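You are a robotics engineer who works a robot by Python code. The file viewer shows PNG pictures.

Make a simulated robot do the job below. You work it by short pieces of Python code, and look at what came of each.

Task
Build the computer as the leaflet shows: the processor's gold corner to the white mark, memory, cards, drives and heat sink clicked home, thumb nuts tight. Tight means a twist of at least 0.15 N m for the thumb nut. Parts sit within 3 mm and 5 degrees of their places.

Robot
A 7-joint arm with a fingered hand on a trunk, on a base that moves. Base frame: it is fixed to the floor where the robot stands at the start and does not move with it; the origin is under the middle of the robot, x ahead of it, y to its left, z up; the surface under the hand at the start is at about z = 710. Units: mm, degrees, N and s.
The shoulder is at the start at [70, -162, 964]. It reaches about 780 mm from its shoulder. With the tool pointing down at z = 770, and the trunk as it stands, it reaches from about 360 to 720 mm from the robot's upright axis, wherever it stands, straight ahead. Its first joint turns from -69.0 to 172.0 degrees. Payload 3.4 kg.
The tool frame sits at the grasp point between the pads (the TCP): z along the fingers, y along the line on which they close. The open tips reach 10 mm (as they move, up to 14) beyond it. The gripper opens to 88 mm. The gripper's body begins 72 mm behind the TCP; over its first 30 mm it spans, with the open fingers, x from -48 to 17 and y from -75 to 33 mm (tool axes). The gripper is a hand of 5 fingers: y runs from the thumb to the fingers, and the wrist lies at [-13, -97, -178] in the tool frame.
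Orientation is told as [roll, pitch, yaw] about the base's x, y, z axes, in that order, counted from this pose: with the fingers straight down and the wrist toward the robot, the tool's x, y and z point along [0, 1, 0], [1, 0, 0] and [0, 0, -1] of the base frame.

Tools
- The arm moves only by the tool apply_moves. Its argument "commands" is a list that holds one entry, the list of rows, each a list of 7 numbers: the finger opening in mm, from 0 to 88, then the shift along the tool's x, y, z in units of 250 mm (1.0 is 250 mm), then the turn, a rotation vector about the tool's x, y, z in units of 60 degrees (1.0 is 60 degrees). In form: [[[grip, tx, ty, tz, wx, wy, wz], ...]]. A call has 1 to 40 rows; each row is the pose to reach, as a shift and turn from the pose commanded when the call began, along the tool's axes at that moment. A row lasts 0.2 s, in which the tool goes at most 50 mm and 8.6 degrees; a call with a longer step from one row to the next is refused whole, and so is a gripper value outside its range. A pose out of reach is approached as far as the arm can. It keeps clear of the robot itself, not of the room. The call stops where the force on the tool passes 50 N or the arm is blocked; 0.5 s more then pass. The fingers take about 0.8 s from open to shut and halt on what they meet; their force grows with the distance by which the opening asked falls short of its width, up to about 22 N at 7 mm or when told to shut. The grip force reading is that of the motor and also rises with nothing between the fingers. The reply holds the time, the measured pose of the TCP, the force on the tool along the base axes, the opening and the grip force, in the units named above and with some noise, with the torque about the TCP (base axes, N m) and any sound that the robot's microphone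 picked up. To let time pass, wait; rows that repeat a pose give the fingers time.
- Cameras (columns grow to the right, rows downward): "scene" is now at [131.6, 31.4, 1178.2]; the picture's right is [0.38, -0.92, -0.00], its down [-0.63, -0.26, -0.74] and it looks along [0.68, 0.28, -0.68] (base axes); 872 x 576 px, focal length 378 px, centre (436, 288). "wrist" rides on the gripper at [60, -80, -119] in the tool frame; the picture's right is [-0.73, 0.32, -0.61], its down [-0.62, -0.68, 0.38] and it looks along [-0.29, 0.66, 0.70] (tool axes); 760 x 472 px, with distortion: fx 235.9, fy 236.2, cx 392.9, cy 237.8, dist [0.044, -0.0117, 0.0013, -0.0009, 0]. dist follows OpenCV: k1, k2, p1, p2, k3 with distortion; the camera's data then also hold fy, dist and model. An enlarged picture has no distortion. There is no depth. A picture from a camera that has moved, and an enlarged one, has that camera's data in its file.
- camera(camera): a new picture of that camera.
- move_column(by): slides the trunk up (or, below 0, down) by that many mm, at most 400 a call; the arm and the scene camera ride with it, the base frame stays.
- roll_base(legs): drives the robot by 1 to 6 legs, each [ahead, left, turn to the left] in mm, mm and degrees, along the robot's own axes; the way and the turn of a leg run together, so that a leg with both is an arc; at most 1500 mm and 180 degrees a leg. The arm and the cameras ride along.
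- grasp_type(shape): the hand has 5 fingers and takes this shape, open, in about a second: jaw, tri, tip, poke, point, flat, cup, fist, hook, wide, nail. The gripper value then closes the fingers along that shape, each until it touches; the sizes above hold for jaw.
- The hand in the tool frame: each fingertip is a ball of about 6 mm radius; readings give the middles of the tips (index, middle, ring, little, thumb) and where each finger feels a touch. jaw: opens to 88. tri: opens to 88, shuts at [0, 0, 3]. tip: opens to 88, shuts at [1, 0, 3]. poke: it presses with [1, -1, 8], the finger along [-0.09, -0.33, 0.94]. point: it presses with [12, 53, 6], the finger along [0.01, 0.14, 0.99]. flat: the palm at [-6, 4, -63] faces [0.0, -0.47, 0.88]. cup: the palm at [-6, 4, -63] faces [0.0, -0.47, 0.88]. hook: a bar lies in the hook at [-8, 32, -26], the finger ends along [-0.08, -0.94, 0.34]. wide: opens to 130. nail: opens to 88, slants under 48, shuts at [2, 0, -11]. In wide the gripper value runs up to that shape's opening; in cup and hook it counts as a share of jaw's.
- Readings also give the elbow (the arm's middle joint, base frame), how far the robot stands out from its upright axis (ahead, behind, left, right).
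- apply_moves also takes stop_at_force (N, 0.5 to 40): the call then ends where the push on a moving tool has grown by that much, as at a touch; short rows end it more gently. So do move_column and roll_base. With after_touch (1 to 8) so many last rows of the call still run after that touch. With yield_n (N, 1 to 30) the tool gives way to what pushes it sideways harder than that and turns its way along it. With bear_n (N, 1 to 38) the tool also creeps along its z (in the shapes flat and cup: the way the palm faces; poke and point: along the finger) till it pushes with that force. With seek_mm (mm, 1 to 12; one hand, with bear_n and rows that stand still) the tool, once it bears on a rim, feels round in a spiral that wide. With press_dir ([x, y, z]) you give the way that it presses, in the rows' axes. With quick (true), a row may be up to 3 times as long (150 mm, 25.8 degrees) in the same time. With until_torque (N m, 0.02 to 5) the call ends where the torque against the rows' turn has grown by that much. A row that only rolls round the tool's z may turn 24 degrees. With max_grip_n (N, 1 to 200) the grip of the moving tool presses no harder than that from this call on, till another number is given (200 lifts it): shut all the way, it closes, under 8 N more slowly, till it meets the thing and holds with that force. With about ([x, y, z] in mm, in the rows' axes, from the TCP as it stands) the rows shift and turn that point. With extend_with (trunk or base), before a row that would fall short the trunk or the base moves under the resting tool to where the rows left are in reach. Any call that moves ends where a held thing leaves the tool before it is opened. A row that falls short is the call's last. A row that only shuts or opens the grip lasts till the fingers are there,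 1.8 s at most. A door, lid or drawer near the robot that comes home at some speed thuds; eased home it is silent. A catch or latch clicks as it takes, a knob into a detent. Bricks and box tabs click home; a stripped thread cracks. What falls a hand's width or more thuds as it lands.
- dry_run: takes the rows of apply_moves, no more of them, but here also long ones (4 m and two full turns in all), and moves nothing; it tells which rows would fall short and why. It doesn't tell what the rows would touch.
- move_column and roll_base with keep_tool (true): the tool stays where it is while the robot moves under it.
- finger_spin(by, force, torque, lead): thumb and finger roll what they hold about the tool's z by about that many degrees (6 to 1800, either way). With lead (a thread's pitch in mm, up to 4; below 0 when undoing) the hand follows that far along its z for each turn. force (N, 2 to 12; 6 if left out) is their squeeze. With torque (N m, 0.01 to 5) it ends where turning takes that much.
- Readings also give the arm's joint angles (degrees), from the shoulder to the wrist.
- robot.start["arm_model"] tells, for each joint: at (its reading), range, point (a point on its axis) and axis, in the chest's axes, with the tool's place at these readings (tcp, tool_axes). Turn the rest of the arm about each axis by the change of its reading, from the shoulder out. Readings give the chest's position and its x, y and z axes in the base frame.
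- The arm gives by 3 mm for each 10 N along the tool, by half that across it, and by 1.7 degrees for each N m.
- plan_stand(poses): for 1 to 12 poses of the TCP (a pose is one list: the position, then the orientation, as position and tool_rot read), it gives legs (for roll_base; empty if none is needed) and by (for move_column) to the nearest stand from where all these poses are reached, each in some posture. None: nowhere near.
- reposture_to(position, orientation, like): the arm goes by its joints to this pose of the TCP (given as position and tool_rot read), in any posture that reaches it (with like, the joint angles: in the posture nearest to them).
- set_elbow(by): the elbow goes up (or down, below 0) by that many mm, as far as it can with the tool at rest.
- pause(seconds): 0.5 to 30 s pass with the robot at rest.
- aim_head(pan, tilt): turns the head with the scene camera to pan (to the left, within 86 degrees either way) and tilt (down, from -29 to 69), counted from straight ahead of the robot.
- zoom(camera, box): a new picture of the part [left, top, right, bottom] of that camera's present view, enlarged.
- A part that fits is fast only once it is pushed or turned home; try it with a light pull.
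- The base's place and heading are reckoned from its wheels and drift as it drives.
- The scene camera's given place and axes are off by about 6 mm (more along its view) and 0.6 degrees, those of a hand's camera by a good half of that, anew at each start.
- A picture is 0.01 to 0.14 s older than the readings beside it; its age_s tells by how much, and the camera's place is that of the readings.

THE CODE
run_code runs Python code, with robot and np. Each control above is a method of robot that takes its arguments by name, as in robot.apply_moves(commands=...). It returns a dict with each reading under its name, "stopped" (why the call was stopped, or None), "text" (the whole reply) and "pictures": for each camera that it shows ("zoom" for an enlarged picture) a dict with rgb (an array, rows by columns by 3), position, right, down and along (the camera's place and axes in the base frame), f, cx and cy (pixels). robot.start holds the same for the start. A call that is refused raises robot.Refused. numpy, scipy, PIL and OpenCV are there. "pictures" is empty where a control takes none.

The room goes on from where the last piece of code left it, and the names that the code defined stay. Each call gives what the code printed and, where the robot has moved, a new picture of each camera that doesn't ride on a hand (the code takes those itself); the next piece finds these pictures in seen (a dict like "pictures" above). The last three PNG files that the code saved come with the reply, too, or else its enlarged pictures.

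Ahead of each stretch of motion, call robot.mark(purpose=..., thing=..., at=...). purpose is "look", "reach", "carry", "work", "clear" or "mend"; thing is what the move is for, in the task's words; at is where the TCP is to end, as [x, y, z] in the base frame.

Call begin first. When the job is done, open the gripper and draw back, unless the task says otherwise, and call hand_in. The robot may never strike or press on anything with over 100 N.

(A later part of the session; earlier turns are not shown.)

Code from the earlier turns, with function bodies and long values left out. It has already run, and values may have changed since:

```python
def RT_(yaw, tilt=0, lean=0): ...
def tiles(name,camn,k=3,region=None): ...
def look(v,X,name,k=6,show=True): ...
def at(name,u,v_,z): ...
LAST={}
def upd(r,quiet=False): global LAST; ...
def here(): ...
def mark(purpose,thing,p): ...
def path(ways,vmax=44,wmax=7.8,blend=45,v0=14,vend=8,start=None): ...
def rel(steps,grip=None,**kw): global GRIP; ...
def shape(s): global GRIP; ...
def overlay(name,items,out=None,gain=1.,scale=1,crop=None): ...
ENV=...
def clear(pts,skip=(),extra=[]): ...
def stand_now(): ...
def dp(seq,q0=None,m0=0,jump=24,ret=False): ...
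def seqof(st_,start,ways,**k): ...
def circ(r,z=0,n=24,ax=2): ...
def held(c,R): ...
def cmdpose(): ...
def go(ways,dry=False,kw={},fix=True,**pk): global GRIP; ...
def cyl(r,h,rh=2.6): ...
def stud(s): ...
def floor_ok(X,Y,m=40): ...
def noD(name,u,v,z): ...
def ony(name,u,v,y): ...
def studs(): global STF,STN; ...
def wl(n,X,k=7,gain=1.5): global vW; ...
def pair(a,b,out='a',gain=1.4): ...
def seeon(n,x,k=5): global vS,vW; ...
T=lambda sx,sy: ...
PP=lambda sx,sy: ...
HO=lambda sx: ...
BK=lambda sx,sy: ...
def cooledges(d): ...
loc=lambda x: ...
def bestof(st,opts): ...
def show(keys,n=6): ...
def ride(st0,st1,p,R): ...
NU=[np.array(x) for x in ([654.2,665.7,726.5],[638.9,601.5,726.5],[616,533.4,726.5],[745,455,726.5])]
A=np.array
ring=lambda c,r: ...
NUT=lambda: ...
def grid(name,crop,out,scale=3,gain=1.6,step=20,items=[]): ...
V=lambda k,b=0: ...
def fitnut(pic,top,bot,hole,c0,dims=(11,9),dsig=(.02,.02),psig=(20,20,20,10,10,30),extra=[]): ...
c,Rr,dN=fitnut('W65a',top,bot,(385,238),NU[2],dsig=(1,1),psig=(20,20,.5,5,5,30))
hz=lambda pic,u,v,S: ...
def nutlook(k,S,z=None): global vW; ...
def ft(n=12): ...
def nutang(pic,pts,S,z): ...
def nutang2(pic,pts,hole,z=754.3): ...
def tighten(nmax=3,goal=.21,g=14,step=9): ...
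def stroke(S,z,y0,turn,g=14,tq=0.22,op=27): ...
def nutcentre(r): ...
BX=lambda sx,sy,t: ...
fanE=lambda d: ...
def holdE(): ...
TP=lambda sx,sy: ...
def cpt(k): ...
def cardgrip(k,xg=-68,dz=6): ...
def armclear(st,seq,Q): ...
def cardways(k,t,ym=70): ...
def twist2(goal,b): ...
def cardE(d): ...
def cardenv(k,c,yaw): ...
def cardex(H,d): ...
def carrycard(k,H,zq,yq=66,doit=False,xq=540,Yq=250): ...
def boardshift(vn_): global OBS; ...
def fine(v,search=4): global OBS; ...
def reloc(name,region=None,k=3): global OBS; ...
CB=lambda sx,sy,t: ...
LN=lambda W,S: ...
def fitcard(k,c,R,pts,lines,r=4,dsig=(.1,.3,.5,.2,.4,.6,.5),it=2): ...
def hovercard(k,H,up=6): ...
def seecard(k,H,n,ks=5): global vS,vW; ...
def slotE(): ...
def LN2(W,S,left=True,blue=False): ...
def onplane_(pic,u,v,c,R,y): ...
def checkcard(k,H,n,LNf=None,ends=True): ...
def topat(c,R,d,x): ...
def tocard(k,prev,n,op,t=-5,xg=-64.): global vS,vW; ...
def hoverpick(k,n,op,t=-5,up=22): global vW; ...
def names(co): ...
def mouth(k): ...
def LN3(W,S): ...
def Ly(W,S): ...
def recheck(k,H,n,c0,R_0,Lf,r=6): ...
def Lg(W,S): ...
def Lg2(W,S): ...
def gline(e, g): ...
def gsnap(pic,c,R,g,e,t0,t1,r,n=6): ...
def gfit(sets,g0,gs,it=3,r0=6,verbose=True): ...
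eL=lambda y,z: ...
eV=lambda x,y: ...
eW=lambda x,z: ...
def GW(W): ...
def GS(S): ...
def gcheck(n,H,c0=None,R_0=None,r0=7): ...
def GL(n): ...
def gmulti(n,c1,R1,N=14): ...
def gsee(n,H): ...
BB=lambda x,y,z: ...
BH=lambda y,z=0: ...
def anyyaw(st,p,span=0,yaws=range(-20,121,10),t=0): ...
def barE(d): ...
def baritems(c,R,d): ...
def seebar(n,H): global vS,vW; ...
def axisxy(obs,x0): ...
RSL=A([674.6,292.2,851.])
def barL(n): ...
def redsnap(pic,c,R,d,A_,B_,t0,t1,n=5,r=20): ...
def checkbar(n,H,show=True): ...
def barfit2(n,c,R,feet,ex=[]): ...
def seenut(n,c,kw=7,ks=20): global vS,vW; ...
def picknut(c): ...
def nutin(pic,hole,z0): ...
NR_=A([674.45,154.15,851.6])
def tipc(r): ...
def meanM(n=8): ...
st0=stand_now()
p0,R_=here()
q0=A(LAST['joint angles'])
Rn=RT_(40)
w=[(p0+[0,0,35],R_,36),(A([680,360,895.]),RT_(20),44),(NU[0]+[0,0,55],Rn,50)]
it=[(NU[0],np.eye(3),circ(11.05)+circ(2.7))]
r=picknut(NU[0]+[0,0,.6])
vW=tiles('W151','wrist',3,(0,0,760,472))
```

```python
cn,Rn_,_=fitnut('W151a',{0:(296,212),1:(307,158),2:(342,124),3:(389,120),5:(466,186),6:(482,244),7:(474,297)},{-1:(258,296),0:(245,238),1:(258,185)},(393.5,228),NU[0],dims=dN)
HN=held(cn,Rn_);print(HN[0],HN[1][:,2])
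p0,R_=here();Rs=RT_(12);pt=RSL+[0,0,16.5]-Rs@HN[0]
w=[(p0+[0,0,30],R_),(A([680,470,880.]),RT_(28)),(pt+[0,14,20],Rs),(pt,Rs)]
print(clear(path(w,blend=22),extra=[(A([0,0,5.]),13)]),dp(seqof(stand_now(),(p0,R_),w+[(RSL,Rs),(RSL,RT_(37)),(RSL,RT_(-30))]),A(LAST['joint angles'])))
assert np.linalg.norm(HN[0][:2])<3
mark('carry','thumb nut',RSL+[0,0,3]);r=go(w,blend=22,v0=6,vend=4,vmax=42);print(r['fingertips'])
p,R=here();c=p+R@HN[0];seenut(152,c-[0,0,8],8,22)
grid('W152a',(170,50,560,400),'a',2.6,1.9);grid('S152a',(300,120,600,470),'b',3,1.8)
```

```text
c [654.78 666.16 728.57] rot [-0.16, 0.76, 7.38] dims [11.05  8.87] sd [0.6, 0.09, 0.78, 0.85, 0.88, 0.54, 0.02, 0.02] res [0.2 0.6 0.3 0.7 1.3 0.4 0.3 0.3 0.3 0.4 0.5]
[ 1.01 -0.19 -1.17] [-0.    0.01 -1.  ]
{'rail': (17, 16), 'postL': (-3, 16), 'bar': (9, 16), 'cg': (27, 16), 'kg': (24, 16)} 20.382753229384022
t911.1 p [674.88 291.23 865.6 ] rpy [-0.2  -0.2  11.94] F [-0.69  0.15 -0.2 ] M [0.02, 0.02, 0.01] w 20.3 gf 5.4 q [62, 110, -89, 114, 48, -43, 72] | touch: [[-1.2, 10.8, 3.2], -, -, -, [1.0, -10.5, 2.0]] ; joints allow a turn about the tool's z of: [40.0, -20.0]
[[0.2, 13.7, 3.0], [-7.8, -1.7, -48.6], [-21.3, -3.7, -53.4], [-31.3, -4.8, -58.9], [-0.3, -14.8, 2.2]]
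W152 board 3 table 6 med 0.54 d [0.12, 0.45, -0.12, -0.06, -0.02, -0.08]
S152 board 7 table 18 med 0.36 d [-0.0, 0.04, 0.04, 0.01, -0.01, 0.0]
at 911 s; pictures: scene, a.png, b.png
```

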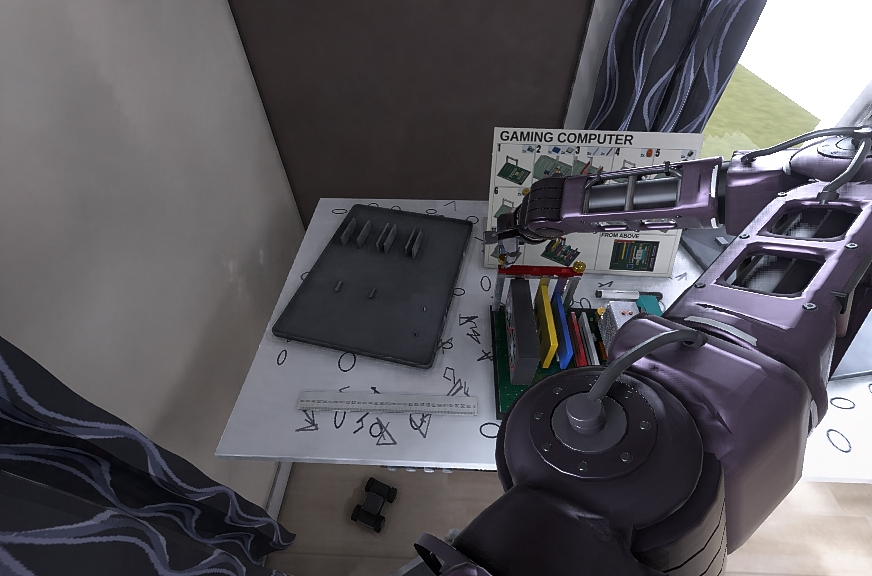

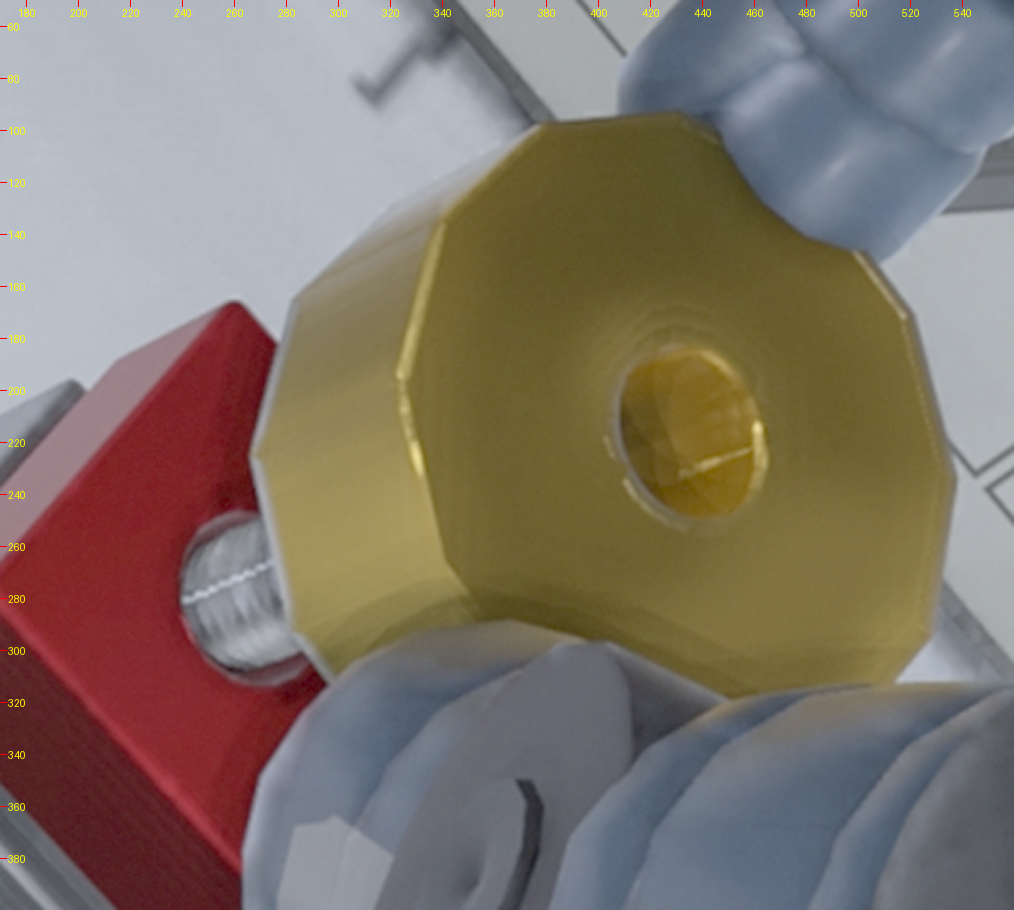

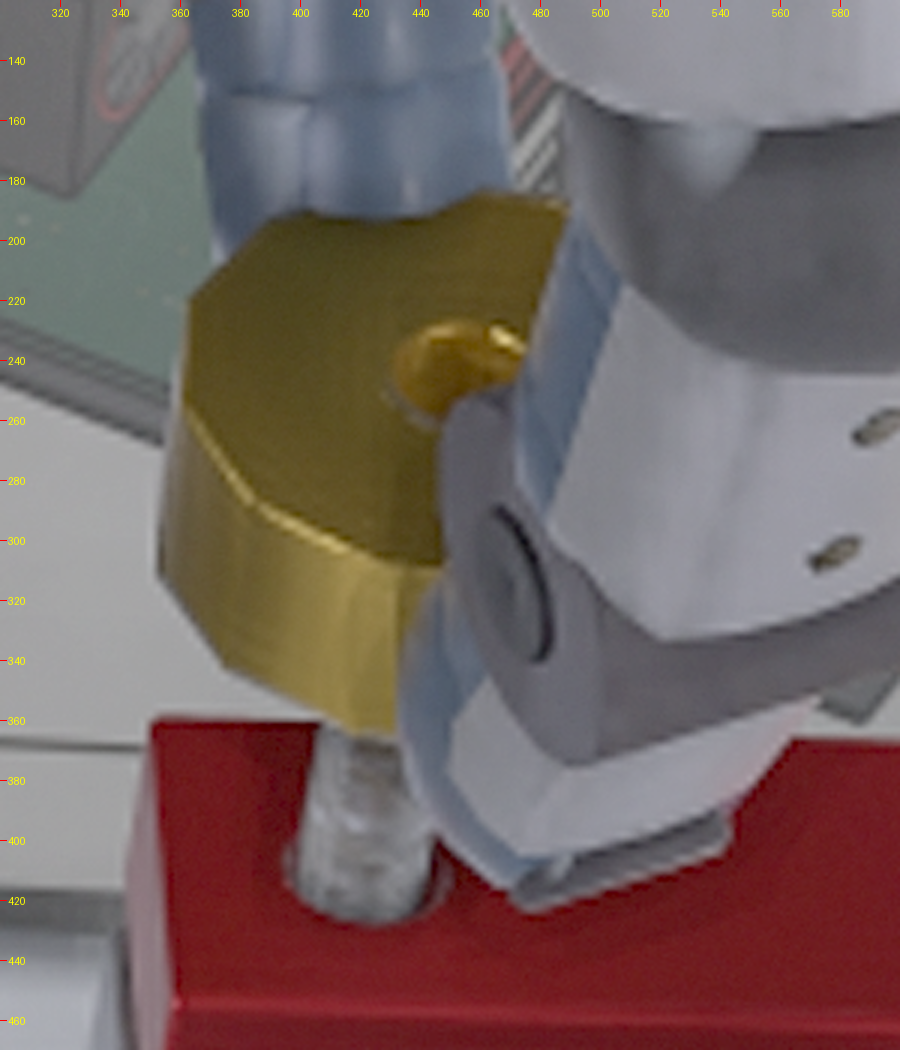

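```python
ex=[('S152a',u,v,V(k)) for k,(u,v) in {-1:(428,308),0:(384,287),1:(361,254),2:(363,219),3:(391,192)}.items()]+[('S152a',u,v,V(k,1)) for k,(u,v) in {-1:(419,364),0:(375,341),1:(352,310)}.items()]+[('S152a',456,244,[0,0,0])]
top={-1:(341,267),0:(322,195),1:(339,135),2:(378,97),3:(433,93),5:(522,172),6:(538,235),7:(528,294)};bot={-1:(281,293),0:(266,225),1:(282,165)}
cn,Rn_,dn=fitnut('W152a',top,bot,(436,216),c,dims=dN,extra=ex);cw,Rw_,_=fitnut('W152a',top,bot,(436,216),c,dims=dN)
print('axis',Rn_[:,2],Rw_[:,2],'bottom-stud',cn+Rn_@[0,0,-12]-RSL,cw+Rw_@[0,0,-12]-RSL)
print(at('W152a',266,279,839.5)-RSL,at('S152a',421.5,411,839.5)-RSL,here()[0],cmdpose())
```

```text
c [675.79 291.2  865.2 ] rot [-1.19, -0.34, -2.91] dims [11.06  8.88] sd [0.34, 0.14, 0.44, 0.74, 0.69, 0.48, 0.02, 0.02] res [1.2 1.1 0.4 0.8 1.1 0.4 0.3 0.5 1.  1.1 1.  0.8 0.5 0.6 0.7 0.5 0.8 0.3 0.2 0.3 0.2]
c [674.64 291.69 866.8 ] rot [-0.66, 0.31, -2.75] dims [11.05  8.87] sd [0.56, 0.24, 0.78, 0.77, 0.75, 0.49, 0.02, 0.02] res [0.7 1.2 0.3 0.4 0.9 0.4 0.2 0.8 0.2 0.3 0.  0.4]
axis [-0.01  0.02  1.  ] [0.01 0.01 1.  ] bottom-stud [ 1.26 -1.25  2.2 ] [-0.02 -0.65  3.8 ]
[  0.97   0.05 -11.5 ] [  0.14  -0.21 -11.5 ] [674.86 291.19 865.6 ] [674.51 291.02 866.23]
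at 911 s; pictures: scene
```

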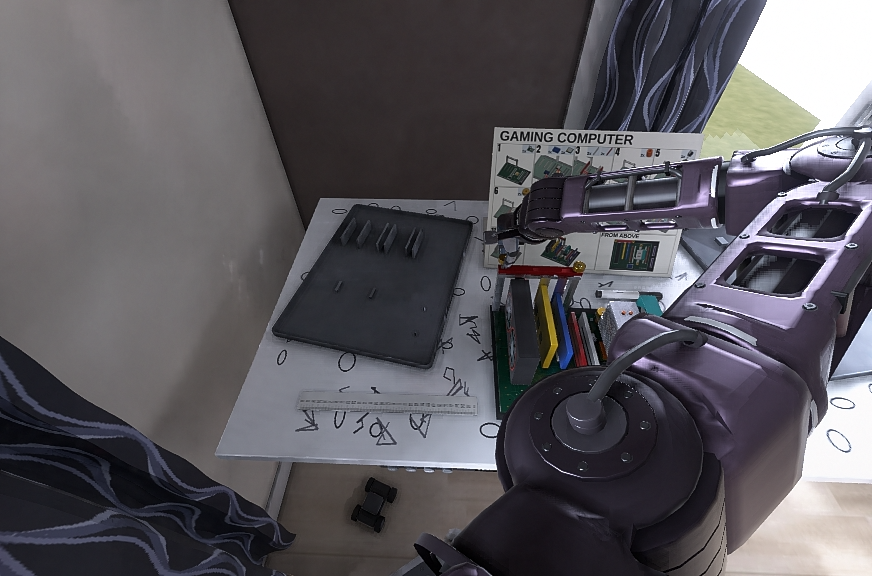

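```python
HN=held(RSL+[-.5,-.6,15.7],Rn_);z0=here()[0][2]
r=rel([[0.5,0.7,-1.2*i,0,0,0] for i in range(0,16)],stop_at_force=2.5)
p,R=here();c=p+R@HN[0];print('nut top',c,'dz',p[2]-z0)
seenut(153,c-[0,0,5],7,22);it=[(A([RSL[0],RSL[1],854.8]),np.eye(3),circ(11.05)+circ(2.7))]
grid('W153a',(150,60,610,420),'a',2.2,1.7,items=it);grid('S153a',(236,100,636,480),'b',2,1.7,items=it)
```

```text
t914.2 p [675.65 292.18 854.3 ] rpy [-0.2  -0.2  11.94] F [-0.84 -0.54  0.3 ] M [0.04, -0.01, -0.02] w 19.7 gf 6.0 q [62, 109, -91, 113, 45, -42, 74] | touch: [[0.2, 11.1, 2.5], -, -, -, [0.1, -9.0, 1.1]] ; joints allow a turn about the tool's z of: [40.0, -20.0] ; stopped in row 13: the force on the tool changed by as much as was asked; the commanded pose now lies on the row's line, as far along as the tool got
nut top [674.89 292.59 855.4 ] dz -11.300000000000068
W153 board 4 table 6 med 0.56 d [0.28, -0.28, -0.04, 0.08, 0.11, 0.02]
S153 board 7 table 17 med 0.35 d [-0.01, 0.04, 0.02, 0.01, -0.01, 0.01]
at 914 s; pictures: scene, a.png, b.png
```

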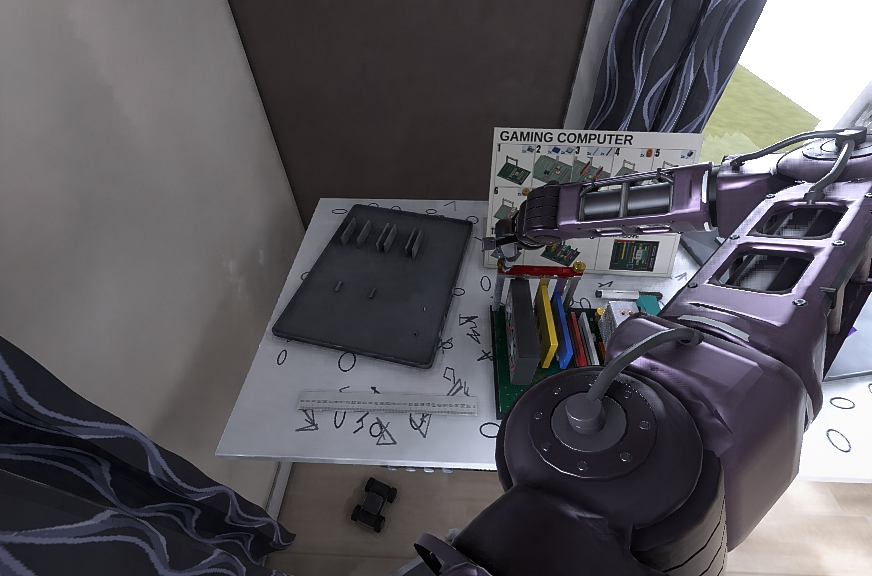

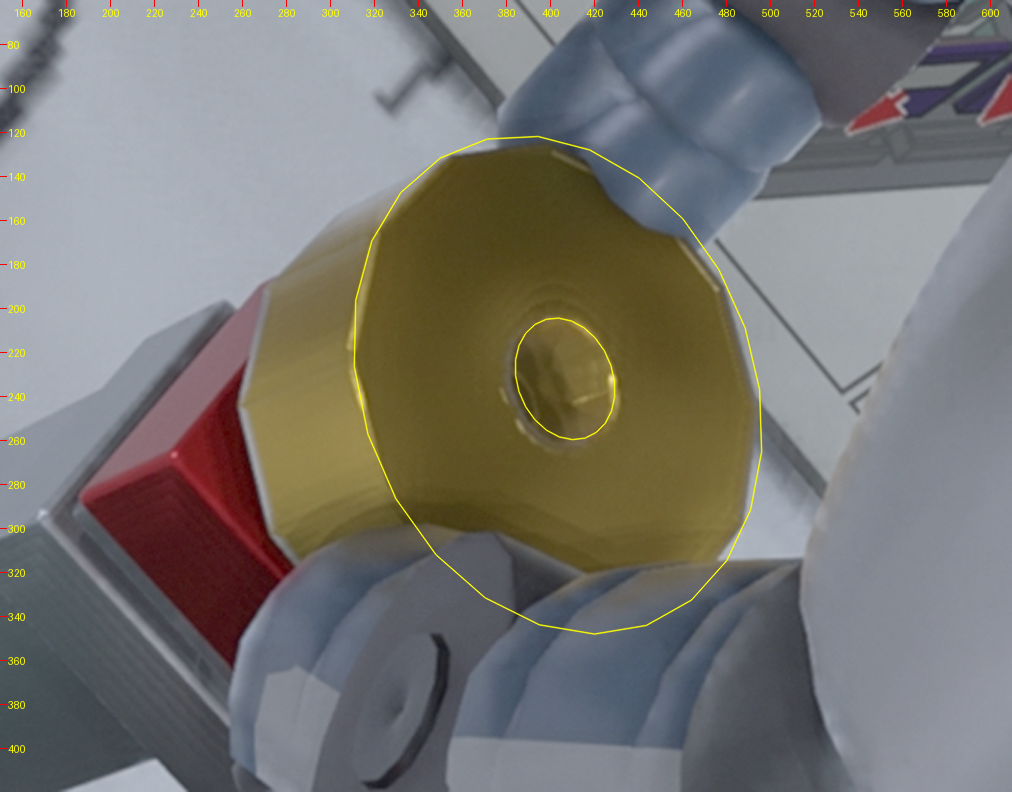

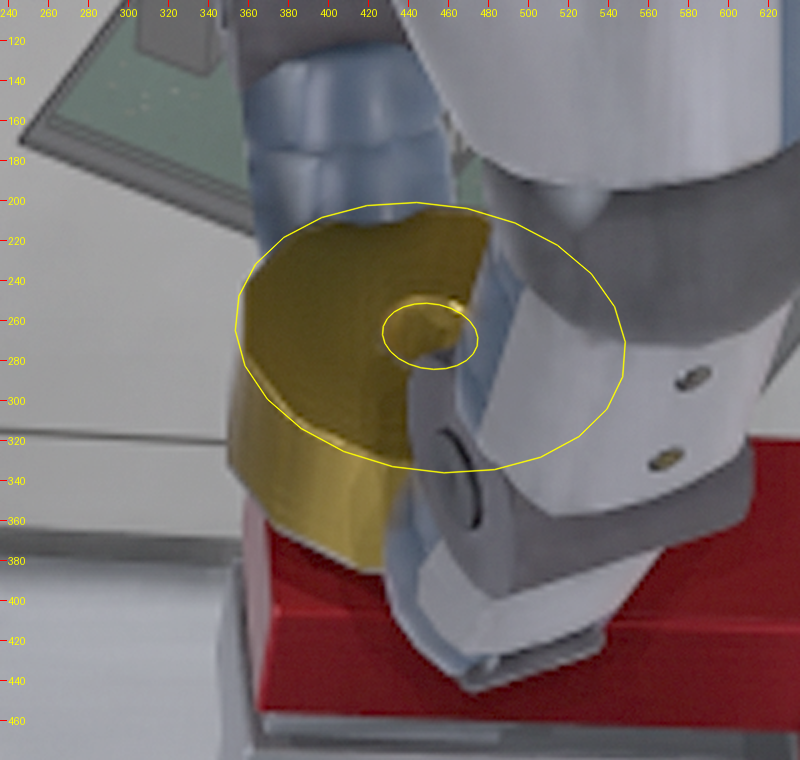

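```python
mark('work','thumb nut',here()[0]-[0,0,3])
r=upd(robot.finger_spin(by=1800,force=6,torque=0.07,lead=1.0));print(r['text'].split('head pan')[1]);print(r['fingertips'])
NL_=A([674.6,292.2,851.6])
seenut(154,NL_-[0,0,3],7,22);it=[(NL_,np.eye(3),circ(11.05)+circ(2.7))]
grid('W154a',(150,60,610,420),'a',2.2,1.7,items=it)
```

```text
t973.5 p [675.03 293.05 851.8 ] rpy [-0.2  -0.2  11.94] F [ 0.1   1.14 -0.8 ] M [-0.04, -0.01, -0.02] w 29.0 gf 0.1 q [62, 108, -92, 112, 45, -42, 75] | fingers rolled: 1303.0 ; strokes: 30
, tilt: [-52.0, 48.1]
fingers rolled: 1303.0
strokes: 30
[[0.4, 19.6, 2.4], [-6.6, -1.3, -42.4], [-20.6, -4.9, -48.7], [-30.0, -5.8, -54.3], [-0.1, -18.8, 2.0]]
W154 board 4 table 6 med 0.81 d [0.46, -0.26, 0.76, 0.1, 0.1, -0.03]
S154 board 7 table 17 med 0.37 d [-0.01, 0.05, 0.01, 0.0, -0.01, 0.01]
at 974 s; pictures: scene, a.png
```

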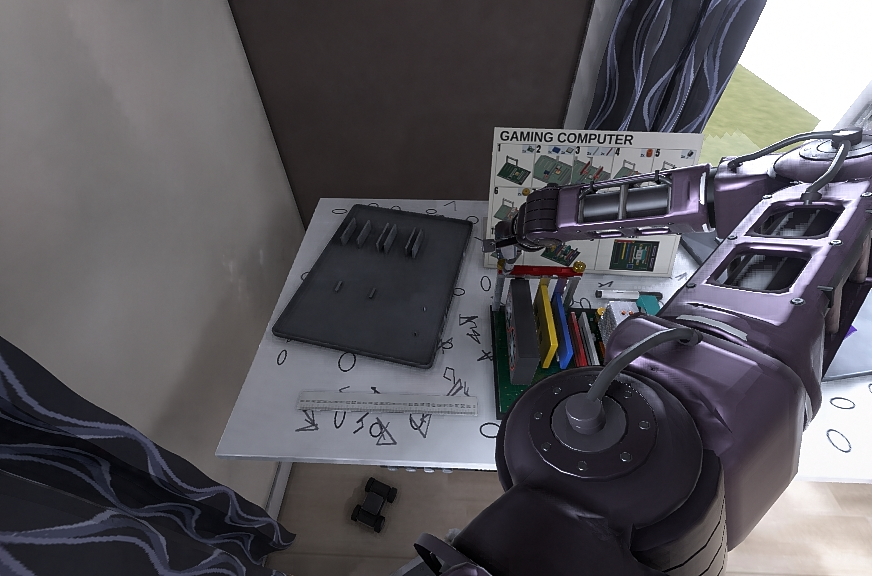

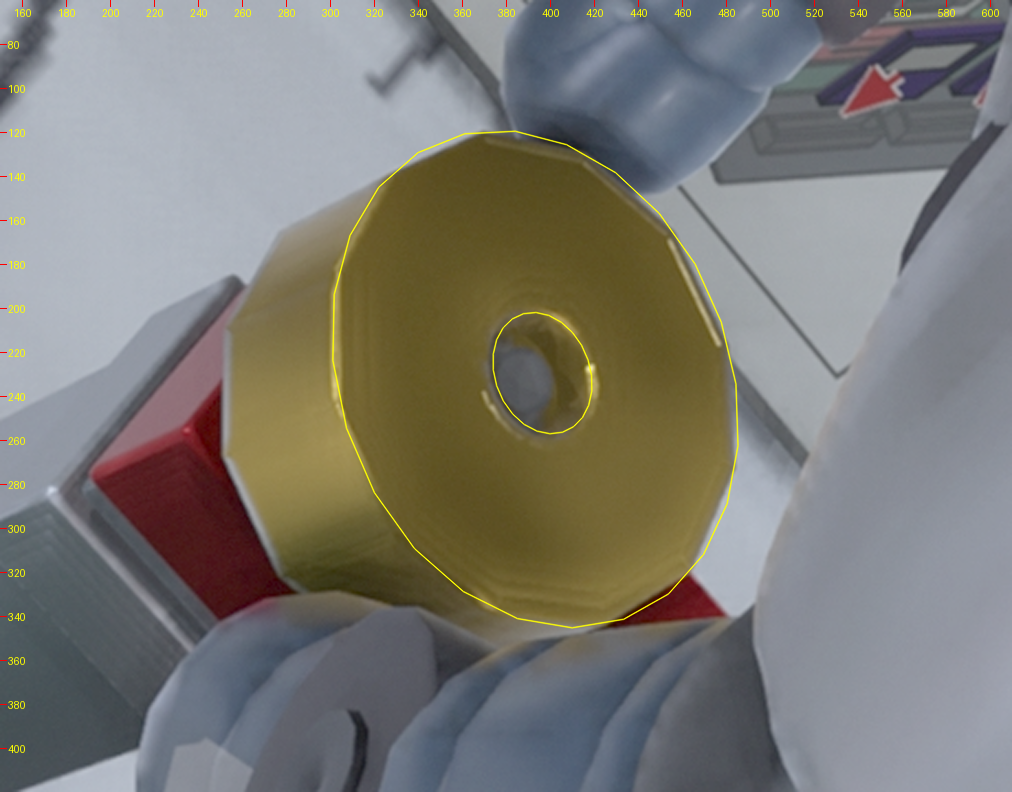

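```python
r=upd(robot.finger_spin(by=900,force=6,torque=0.07,lead=1.0));print(r['text'].split('head pan')[1]);print(r['fingertips'])
seenut(155,NL_-[0,0,3],9,22);grid('W155a',(170,50,590,420),'a',2.4,1.9)
print(dp(seqof(stand_now(),here(),[(NL_,RT_(14)),(NL_,RT_(-32))]),A(LAST['joint angles']),ret=True))
```

```text
t994.4 p [675.21 291.62 849.9 ] rpy [ 0.3  -0.5  11.94] F [-0.85 -0.01  0.6 ] M [0.02, 0.0, -0.02] w 39.2 gf 0.0 q [61, 109, -91, 112, 44, -40, 76] | fingers rolled: 156.0 ; strokes: 4 ; stopped: the twist at the wrist rose to the torque asked for
, tilt: [-52.0, 48.1]
fingers rolled: 156.0
strokes: 4
stopped: the twist at the wrist rose to the torque asked for
[[-0.5, 25.2, 2.6], [-6.8, -3.1, -40.1], [-20.9, -5.9, -47.1], [-31.3, -6.7, -52.4], [0.5, -25.9, 1.5]]
W155 board 4 table 6 med 0.53 d [-0.21, -0.19, 0.29, 0.05, -0.05, 0.05]
S155 board 7 table 17 med 0.39 d [-0.02, 0.06, -0.01, 0.01, -0.01, 0.01]
(np.float64(28.52761280689294), array([[ 33.51, 109.77, -73.77, 112.05,  38.61, -32.87,  89.68],
       [  9.86, 113.34, -58.24, 112.75,  32.69, -30.35, 106.91],
       [ -0.91, 115.52, -50.84, 113.67,  32.04, -33.35, 118.19],
       [ -3.03, 115.07, -47.42, 114.16,  36.64, -38.74, 120.53],
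       [ -5.65, 114.62, -43.56, 114.22,  41.13, -43.82, 123.21],
       [ -8.72, 114.22, -39.31, 113.84,  45.61, -48.54, 126.08],
       [-18.09, 117.73, -33.29, 113.05,  50.09, -48.78, 133.46],
       [-21.11, 117.67, -29.27, 111.84,  55.39, -52.47, 135.77]]))
at 994 s; pictures: scene, a.png
```

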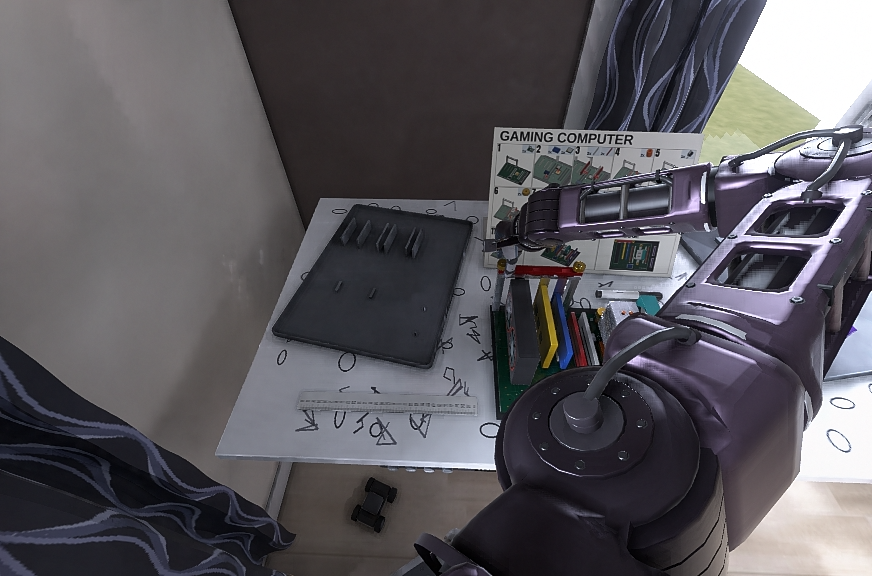

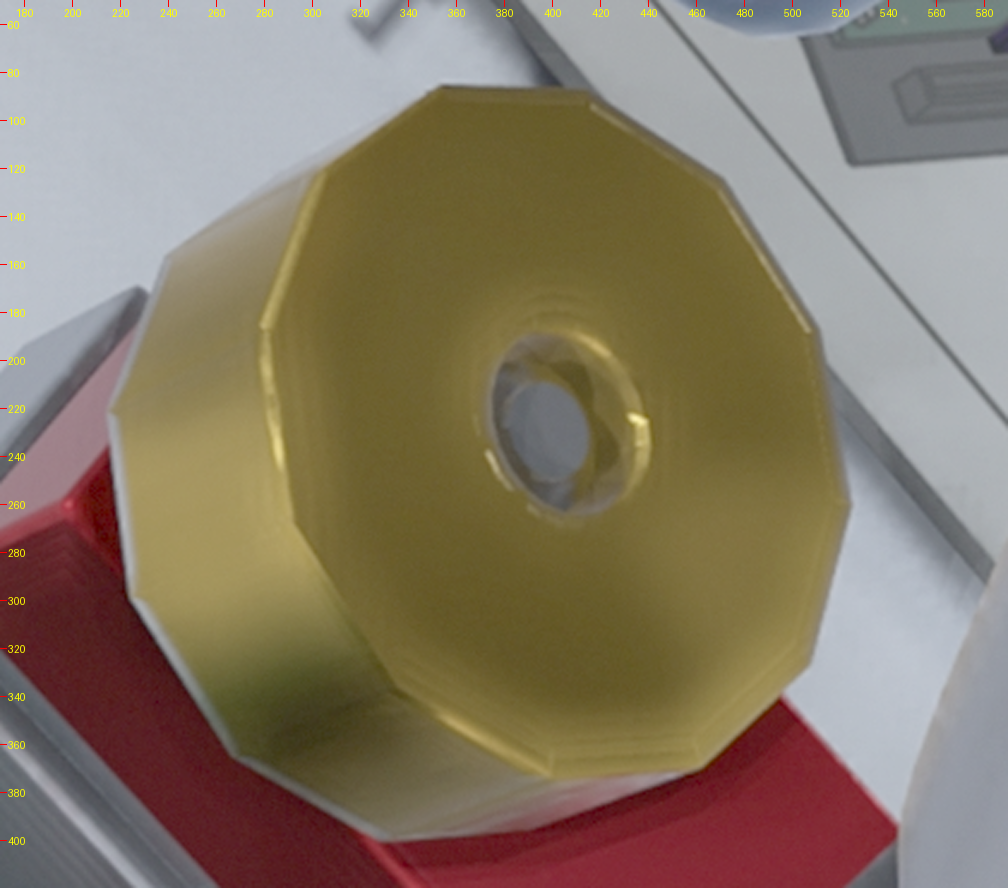

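```python
aL0=nutang2('W155a',[(278,187),(304,120),(353,85),(415,87),(472,124),(511,188),(524,260),(508,327),(463,370)],(407,226),851.5);print(aL0,at('W155a',407,226,851.5))
p0,R_=here();Rt=RT_(20)
r=go([(NL_+[0,0,14],Rt,50)],v0=6,vend=6,vmax=10);shape('tri')
p,R=here();e=NL_+[0.2,0,0.2]-p;print(e)
r=rel([[e[0],e[1],e[2]*f] for f in (.1,.3,.6,.85,1,1)],grip=[60,44,36,32,30,30],stop_at_force=4);print(here()[0]-NL_)
r=rel([[0,0,0]]*2,grip=0,max_grip_n=6.5);print(r['fingertips'],nutcentre(r),tipc(r),here()[0]-NL_)
```

```text
(np.float64(3.2), array([3. , 2.6, 3.2, 3. , 3.4, 3.2, 3.5, 3.5, 3.6])) [675.28 291.9  851.5 ]
t995.3 p [675.42 291.9  866.1 ] rpy [-0.3   0.   20.04] F [ 0.79 -0.18  0.7 ] M [-0.0, 0.02, -0.03] w 48.0 gf 0.0 q [57, 111, -87, 111, 53, -35, 62] | joints allow a turn about the tool's z of: [50.0, -10.0]
t996.2 p [673.54 292.59 865.7 ] rpy [-0.3   0.   20.04] F [0.56 0.65 0.3 ] M [0.01, 0.02, -0.01] w 87.5 gf 0.0 q [58, 111, -87, 112, 53, -35, 62] | 
[[6.3, 50.0, 2.1], [-7.3, 47.8, 3.8], [-20.9, -5.9, -47.1], [-31.3, -6.7, -52.4], [-0.1, -50.2, 1.6]]
[  1.26  -0.39 -13.9 ]
t997.9 p [676.77 291.83 853.3 ] rpy [-0.3   0.   20.04] F [-0.04 -0.41 -0.2 ] M [0.0, -0.02, 0.0] w 29.8 gf 0.1 q [58, 110, -89, 110, 50, -34, 64] | joints allow a turn about the tool's z of: [50.0, -10.0]
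[ 2.17 -0.37  1.7 ]
t999.2 p [677.03 291.94 853.1 ] rpy [-0.3   0.   20.04] F [ 0.78 -0.5  -0.1 ] M [0.05, 0.0, 0.02] w 15.3 gf 4.5 q [58, 110, -89, 110, 50, -34, 64] | mean force: [0.52, 0.15, 0.19] ; touch: [[6.0, 8.3, 4.1], [-6.0, 7.8, 3.3], -, -, [1.5, -11.9, 2.9]] ; joints allow a turn about the tool's z of: [50.0, -10.0]
[[7.5, 12.0, 4.0], [-6.9, 11.8, 3.1], [-20.1, -5.7, -49.4], [-30.0, -7.0, -54.4], [0.1, -16.7, 3.1]] [ 0.4 -1. ] [ 0.5 -1.5 15.2] [ 2.43 -0.26  1.5 ]
at 999 s; pictures: scene
```

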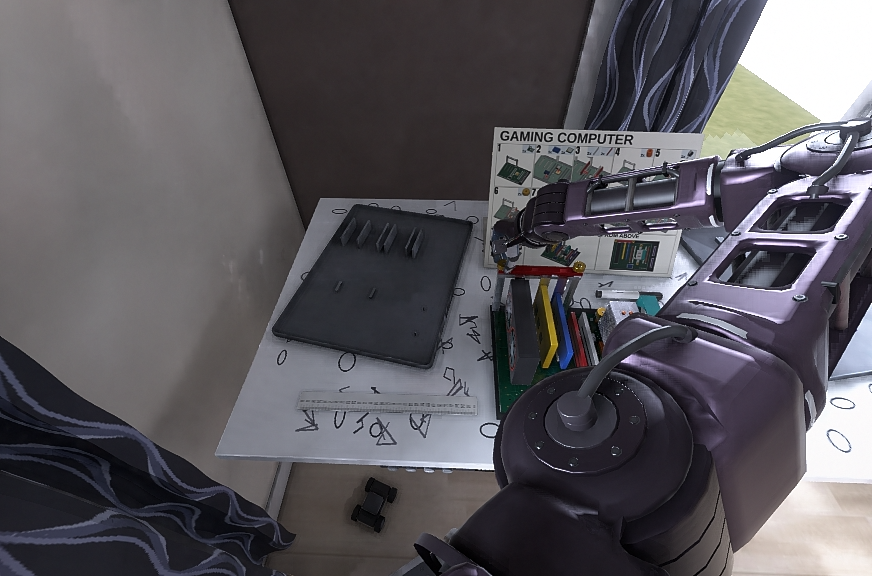

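```python
p,R=here();e=R@[0.5,-1.5,0]+[0,0,-2.0];print(e,cmdpose())
r=rel([[0,0,0],[*e],[*e]],grip=[23,23,23])
r=rel([[0,0,0]]*2,grip=0,max_grip_n=6.5);print(r['fingertips'],nutcentre(r),tipc(r),here()[0]-NL_)
```

```text
[-1.58 -0.04 -2.  ] [676.17 291.51 851.83]
t1000.7 p [674.42 292.37 850.9 ] rpy [-0.3   0.   19.94] F [-0.11 -0.6   0.3 ] M [0.04, -0.0, 0.0] w 21.5 gf 0.0 q [58, 109, -90, 111, 49, -34, 65] | joints allow a turn about the tool's z of: [50.0, -10.0]
t1002.0 p [674.51 292.34 850.5 ] rpy [-0.3   0.   19.94] F [-1.17  0.    0.6 ] M [-0.01, -0.02, -0.06] w 14.8 gf 7.2 q [58, 109, -90, 111, 49, -34, 65] | mean force: [0.08, -0.02, 0.04] ; touch: [[6.9, 8.9, 3.8], [-4.9, 10.0, 3.3], -, -, [0.6, -9.9, 2.1]] ; joints allow a turn about the tool's z of: [50.0, -10.0]
[[8.2, 12.9, 4.6], [-7.2, 14.2, 3.2], [-20.5, -5.4, -51.4], [-30.7, -7.1, -56.3], [-0.4, -14.0, 1.7]] [0.2 0.7] [-0.6  0.9 14.9] [-0.09  0.14 -1.1 ]
at 1002 s; pictures: scene
```

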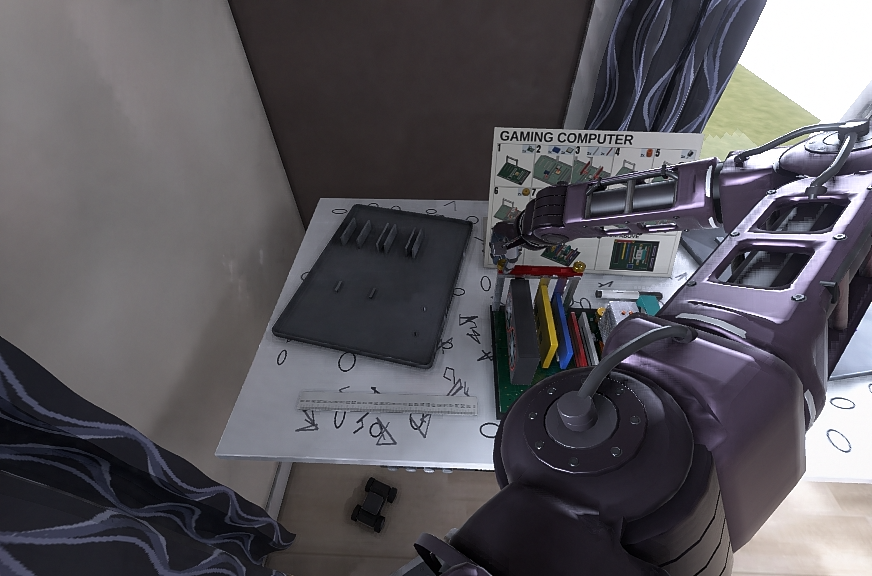

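```python
r=rel([[0,0,0,0,0,-a] for a in np.linspace(0,27,10)[1:]],until_torque=0.24,max_grip_n=16.5);print(r['fingertips'],tipc(r))
seenut(156,NL_-[0,0,3],9,14);grid('W156a',(170,50,590,420),'a',2.4,1.9)
```

```text
t1004.4 p [675.79 295.81 850.1 ] rpy [-0.2   0.   -6.66] F [-1.15  5.    0.  ] M [0.04, -0.0, 0.16] w 11.5 gf 16.6 q [62, 104, -89, 114, 42, -58, 94] | touch: [[5.3, 7.5, 3.2], [-6.0, 11.2, 3.5], -, -, [-3.2, -9.6, 1.1]] ; joints allow a turn about the tool's z of: [30.0, -40.0]
[[6.8, 10.2, 2.9], [-6.2, 13.7, 3.2], [-21.4, -3.8, -55.0], [-31.5, -4.6, -59.3], [-2.6, -13.2, 1.6]] [-2.8  0.5 13.7]
W156 board 3 table 6 med 0.59 d [0.46, -0.01, 0.04, 0.12, 0.1, -0.06]
S156 board 8 table 17 med 0.35 d [-0.04, 0.04, 0.01, 0.01, -0.01, 0.01]
at 1004 s; pictures: scene, a.png
```

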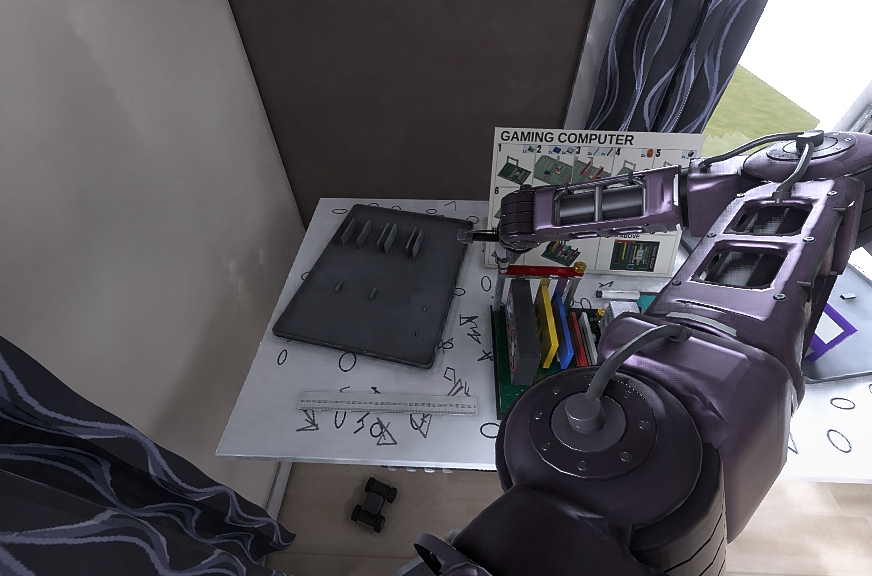

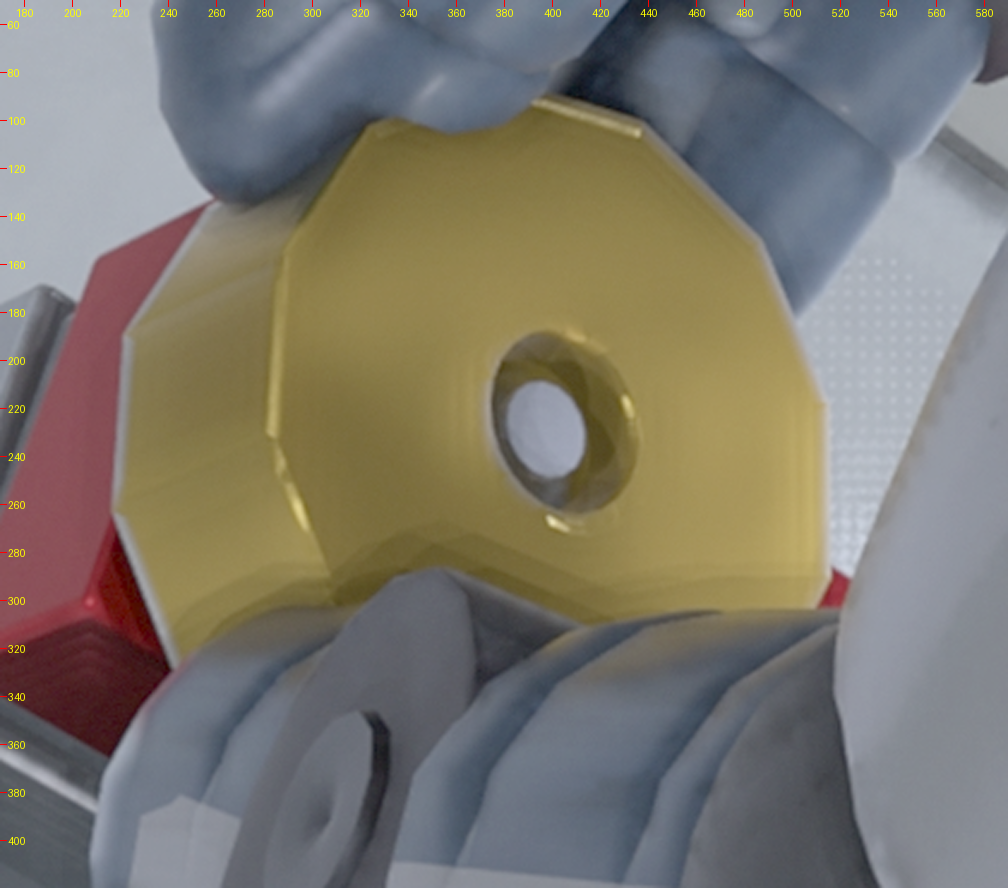

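```python
print('156',nutang2('W156a',[(281,231),(287,154),(323,101),(439,101),(488,151),(515,219),(516,290)],(405,226),851.5),cmdpose())
r=rel([[0,0,0,0,0,-a] for a in (2.5,5,7.5)],until_torque=0.1);print(r['fingertips'],tipc(r))
seenut(157,NL_-[0,0,3],9,14);grid('W157a',(170,50,590,420),'a',2.4,1.9)
```

```text
156 (np.float64(1.2), array([0.6, 0.7, 1.3, 0.8, 1.1, 1.6, 2.1])) [674.07 291.95 849.84]
t1005.4 p [676.01 295.82 850.  ] rpy [ -0.3    0.   -13.96] F [ 1.36  6.32 -0.1 ] M [0.01, -0.05, 0.17] w 12.1 gf 16.4 q [62, 102, -88, 114, 43, -65, 100] | touch: [[4.6, 7.4, 2.6], [-6.1, 10.4, 2.6], -, -, [-0.4, -8.7, 1.4]] ; joints allow a turn about the tool's z of: [20.0, -50.0]
[[6.8, 10.2, 2.9], [-6.2, 13.7, 3.2], [-21.4, -3.8, -55.0], [-31.5, -4.6, -59.3], [-2.7, -13.1, 1.9]] [-2.8  0.5 13.6]
W157 board 3 table 6 med 0.57 d [-0.14, -0.21, 0.24, 0.08, -0.03, -0.02]
S157 board 8 table 17 med 0.33 d [-0.02, 0.05, 0.02, 0.01, -0.01, 0.01]
at 1005 s; pictures: scene, a.png
```

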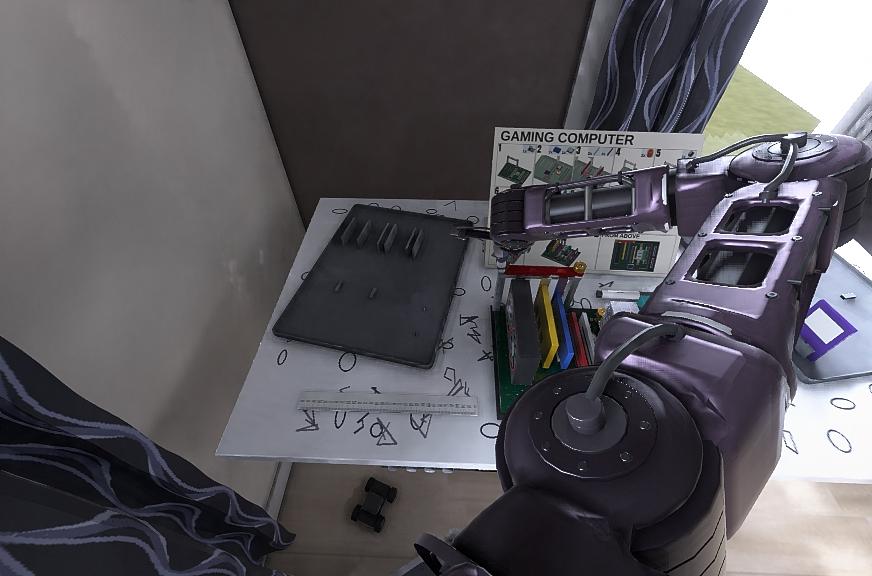

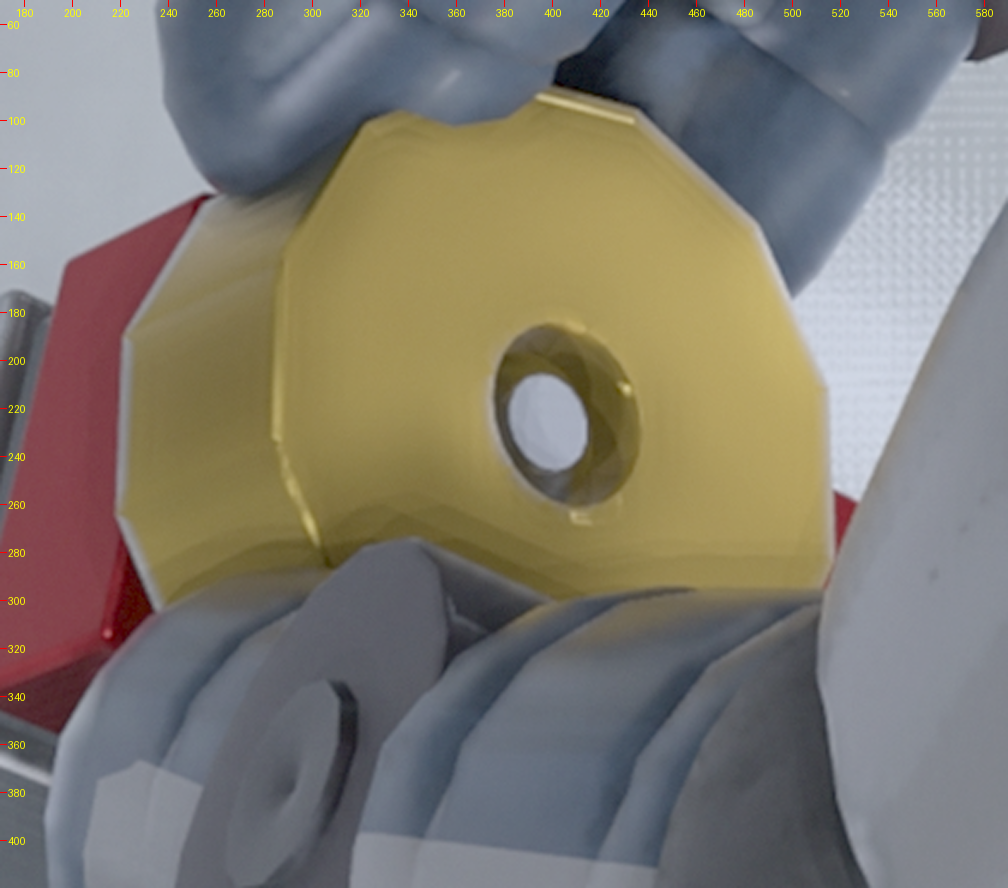

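```python
print('157',nutang2('W157a',[(283,231),(286,155),(321,101),(435,94),(486,143),(515,211)],(406,223),851.5))
r=rel([[0,0,0,0,0,-a] for a in (2.5,5,7.5)],until_torque=0.1);print(r['fingertips'],tipc(r))
seenut(158,NL_-[0,0,3],9,14);grid('W158a',(170,50,590,420),'a',2.4,1.9)
```

```text
157 (np.float64(-4.2), array([24.5, 25.3, 26. , 26.3, 26.2, 26.5]))
t1006.5 p [676.36 295.92 850.1 ] rpy [ -0.1    0.   -21.46] F [ 2.16  6.45 -0.1 ] M [0.0, 0.01, 0.2] w 12.1 gf 16.7 q [62, 100, -88, 114, 45, -71, 106] | touch: [[5.4, 7.9, 3.2], [-6.4, 11.8, 3.0], -, -, [-0.1, -9.3, 2.1]] ; joints allow a turn about the tool's z of: [10.0, -50.0]
[[6.8, 10.2, 2.9], [-5.7, 15.0, 2.8], [-21.4, -3.8, -55.0], [-31.5, -4.6, -59.3], [0.8, -12.7, 1.7]] [-4.   0.8 14.3]
W158 board 3 table 5 med 0.27 d [0.2, 0.15, -0.03, -0.02, 0.06, -0.03]
S158 board 7 table 18 med 0.34 d [-0.01, 0.04, 0.03, 0.01, -0.0, 0.0]
at 1006 s; pictures: scene, a.png
```

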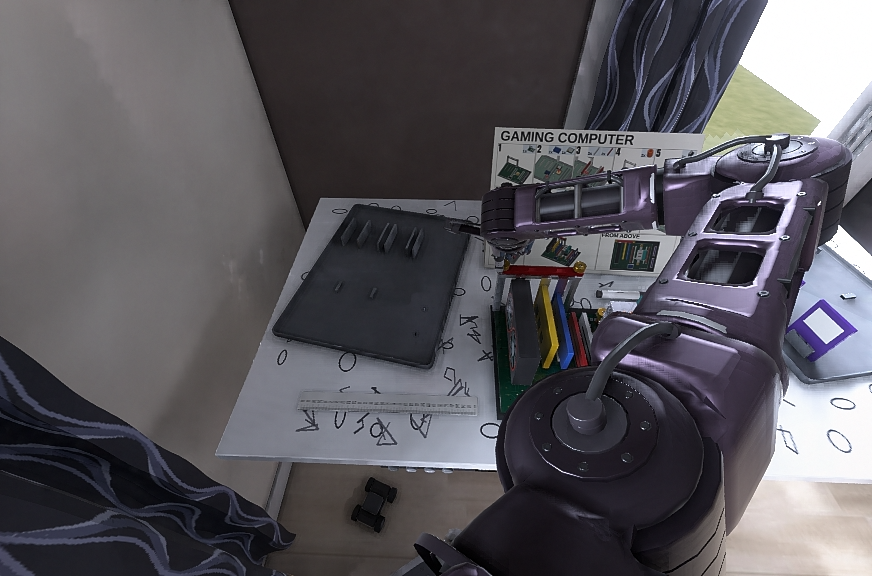

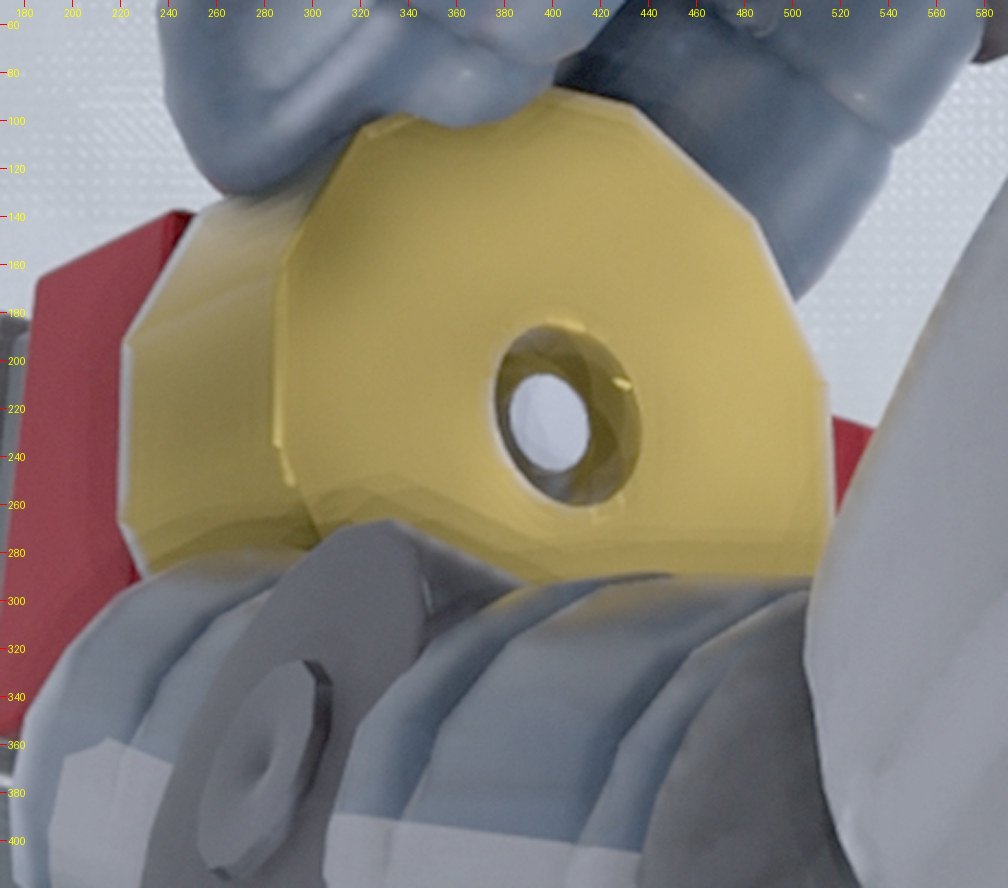

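```python
print('158',nutang2('W158a',[(283,235),(286,157),(320,103),(434,93),(485,141),(515,209)],(406.5,223),851.5))
r=rel([[0,0,0,0,0,-a] for a in (2.5,5)],until_torque=0.1);print(r['fingertips'],tipc(r))
seenut(159,NL_-[0,0,3],9,14);grid('W159a',(170,50,590,420),'a',2.4,1.9)
```

```text
158 (np.float64(-10.8), array([18.2, 18.5, 19.6, 19.5, 19.6, 19.6]))
t1007.3 p [676.27 296.27 850.4 ] rpy [ -0.2    0.3  -26.56] F [2.09 5.41 0.5 ] M [-0.0, -0.03, 0.23] w 12.1 gf 16.8 q [62, 99, -87, 113, 46, -75, 109] | touch: [[3.8, 8.3, 3.8], [-5.7, 10.7, 2.6], -, -, [-0.6, -9.1, 2.4]] ; joints allow a turn about the tool's z of: [10.0, -60.0]
[[6.8, 10.2, 2.9], [-5.7, 15.0, 2.8], [-21.4, -3.8, -55.0], [-31.5, -4.6, -59.3], [0.8, -12.7, 1.7]] [-4.   0.8 14.3]
W159 board 3 table 5 med 0.53 d [0.01, 0.4, -0.31, -0.11, -0.04, -0.05]
S159 board 8 table 18 med 0.38 d [-0.02, 0.04, -0.0, 0.01, -0.01, 0.0]
at 1007 s; pictures: scene, a.png
```

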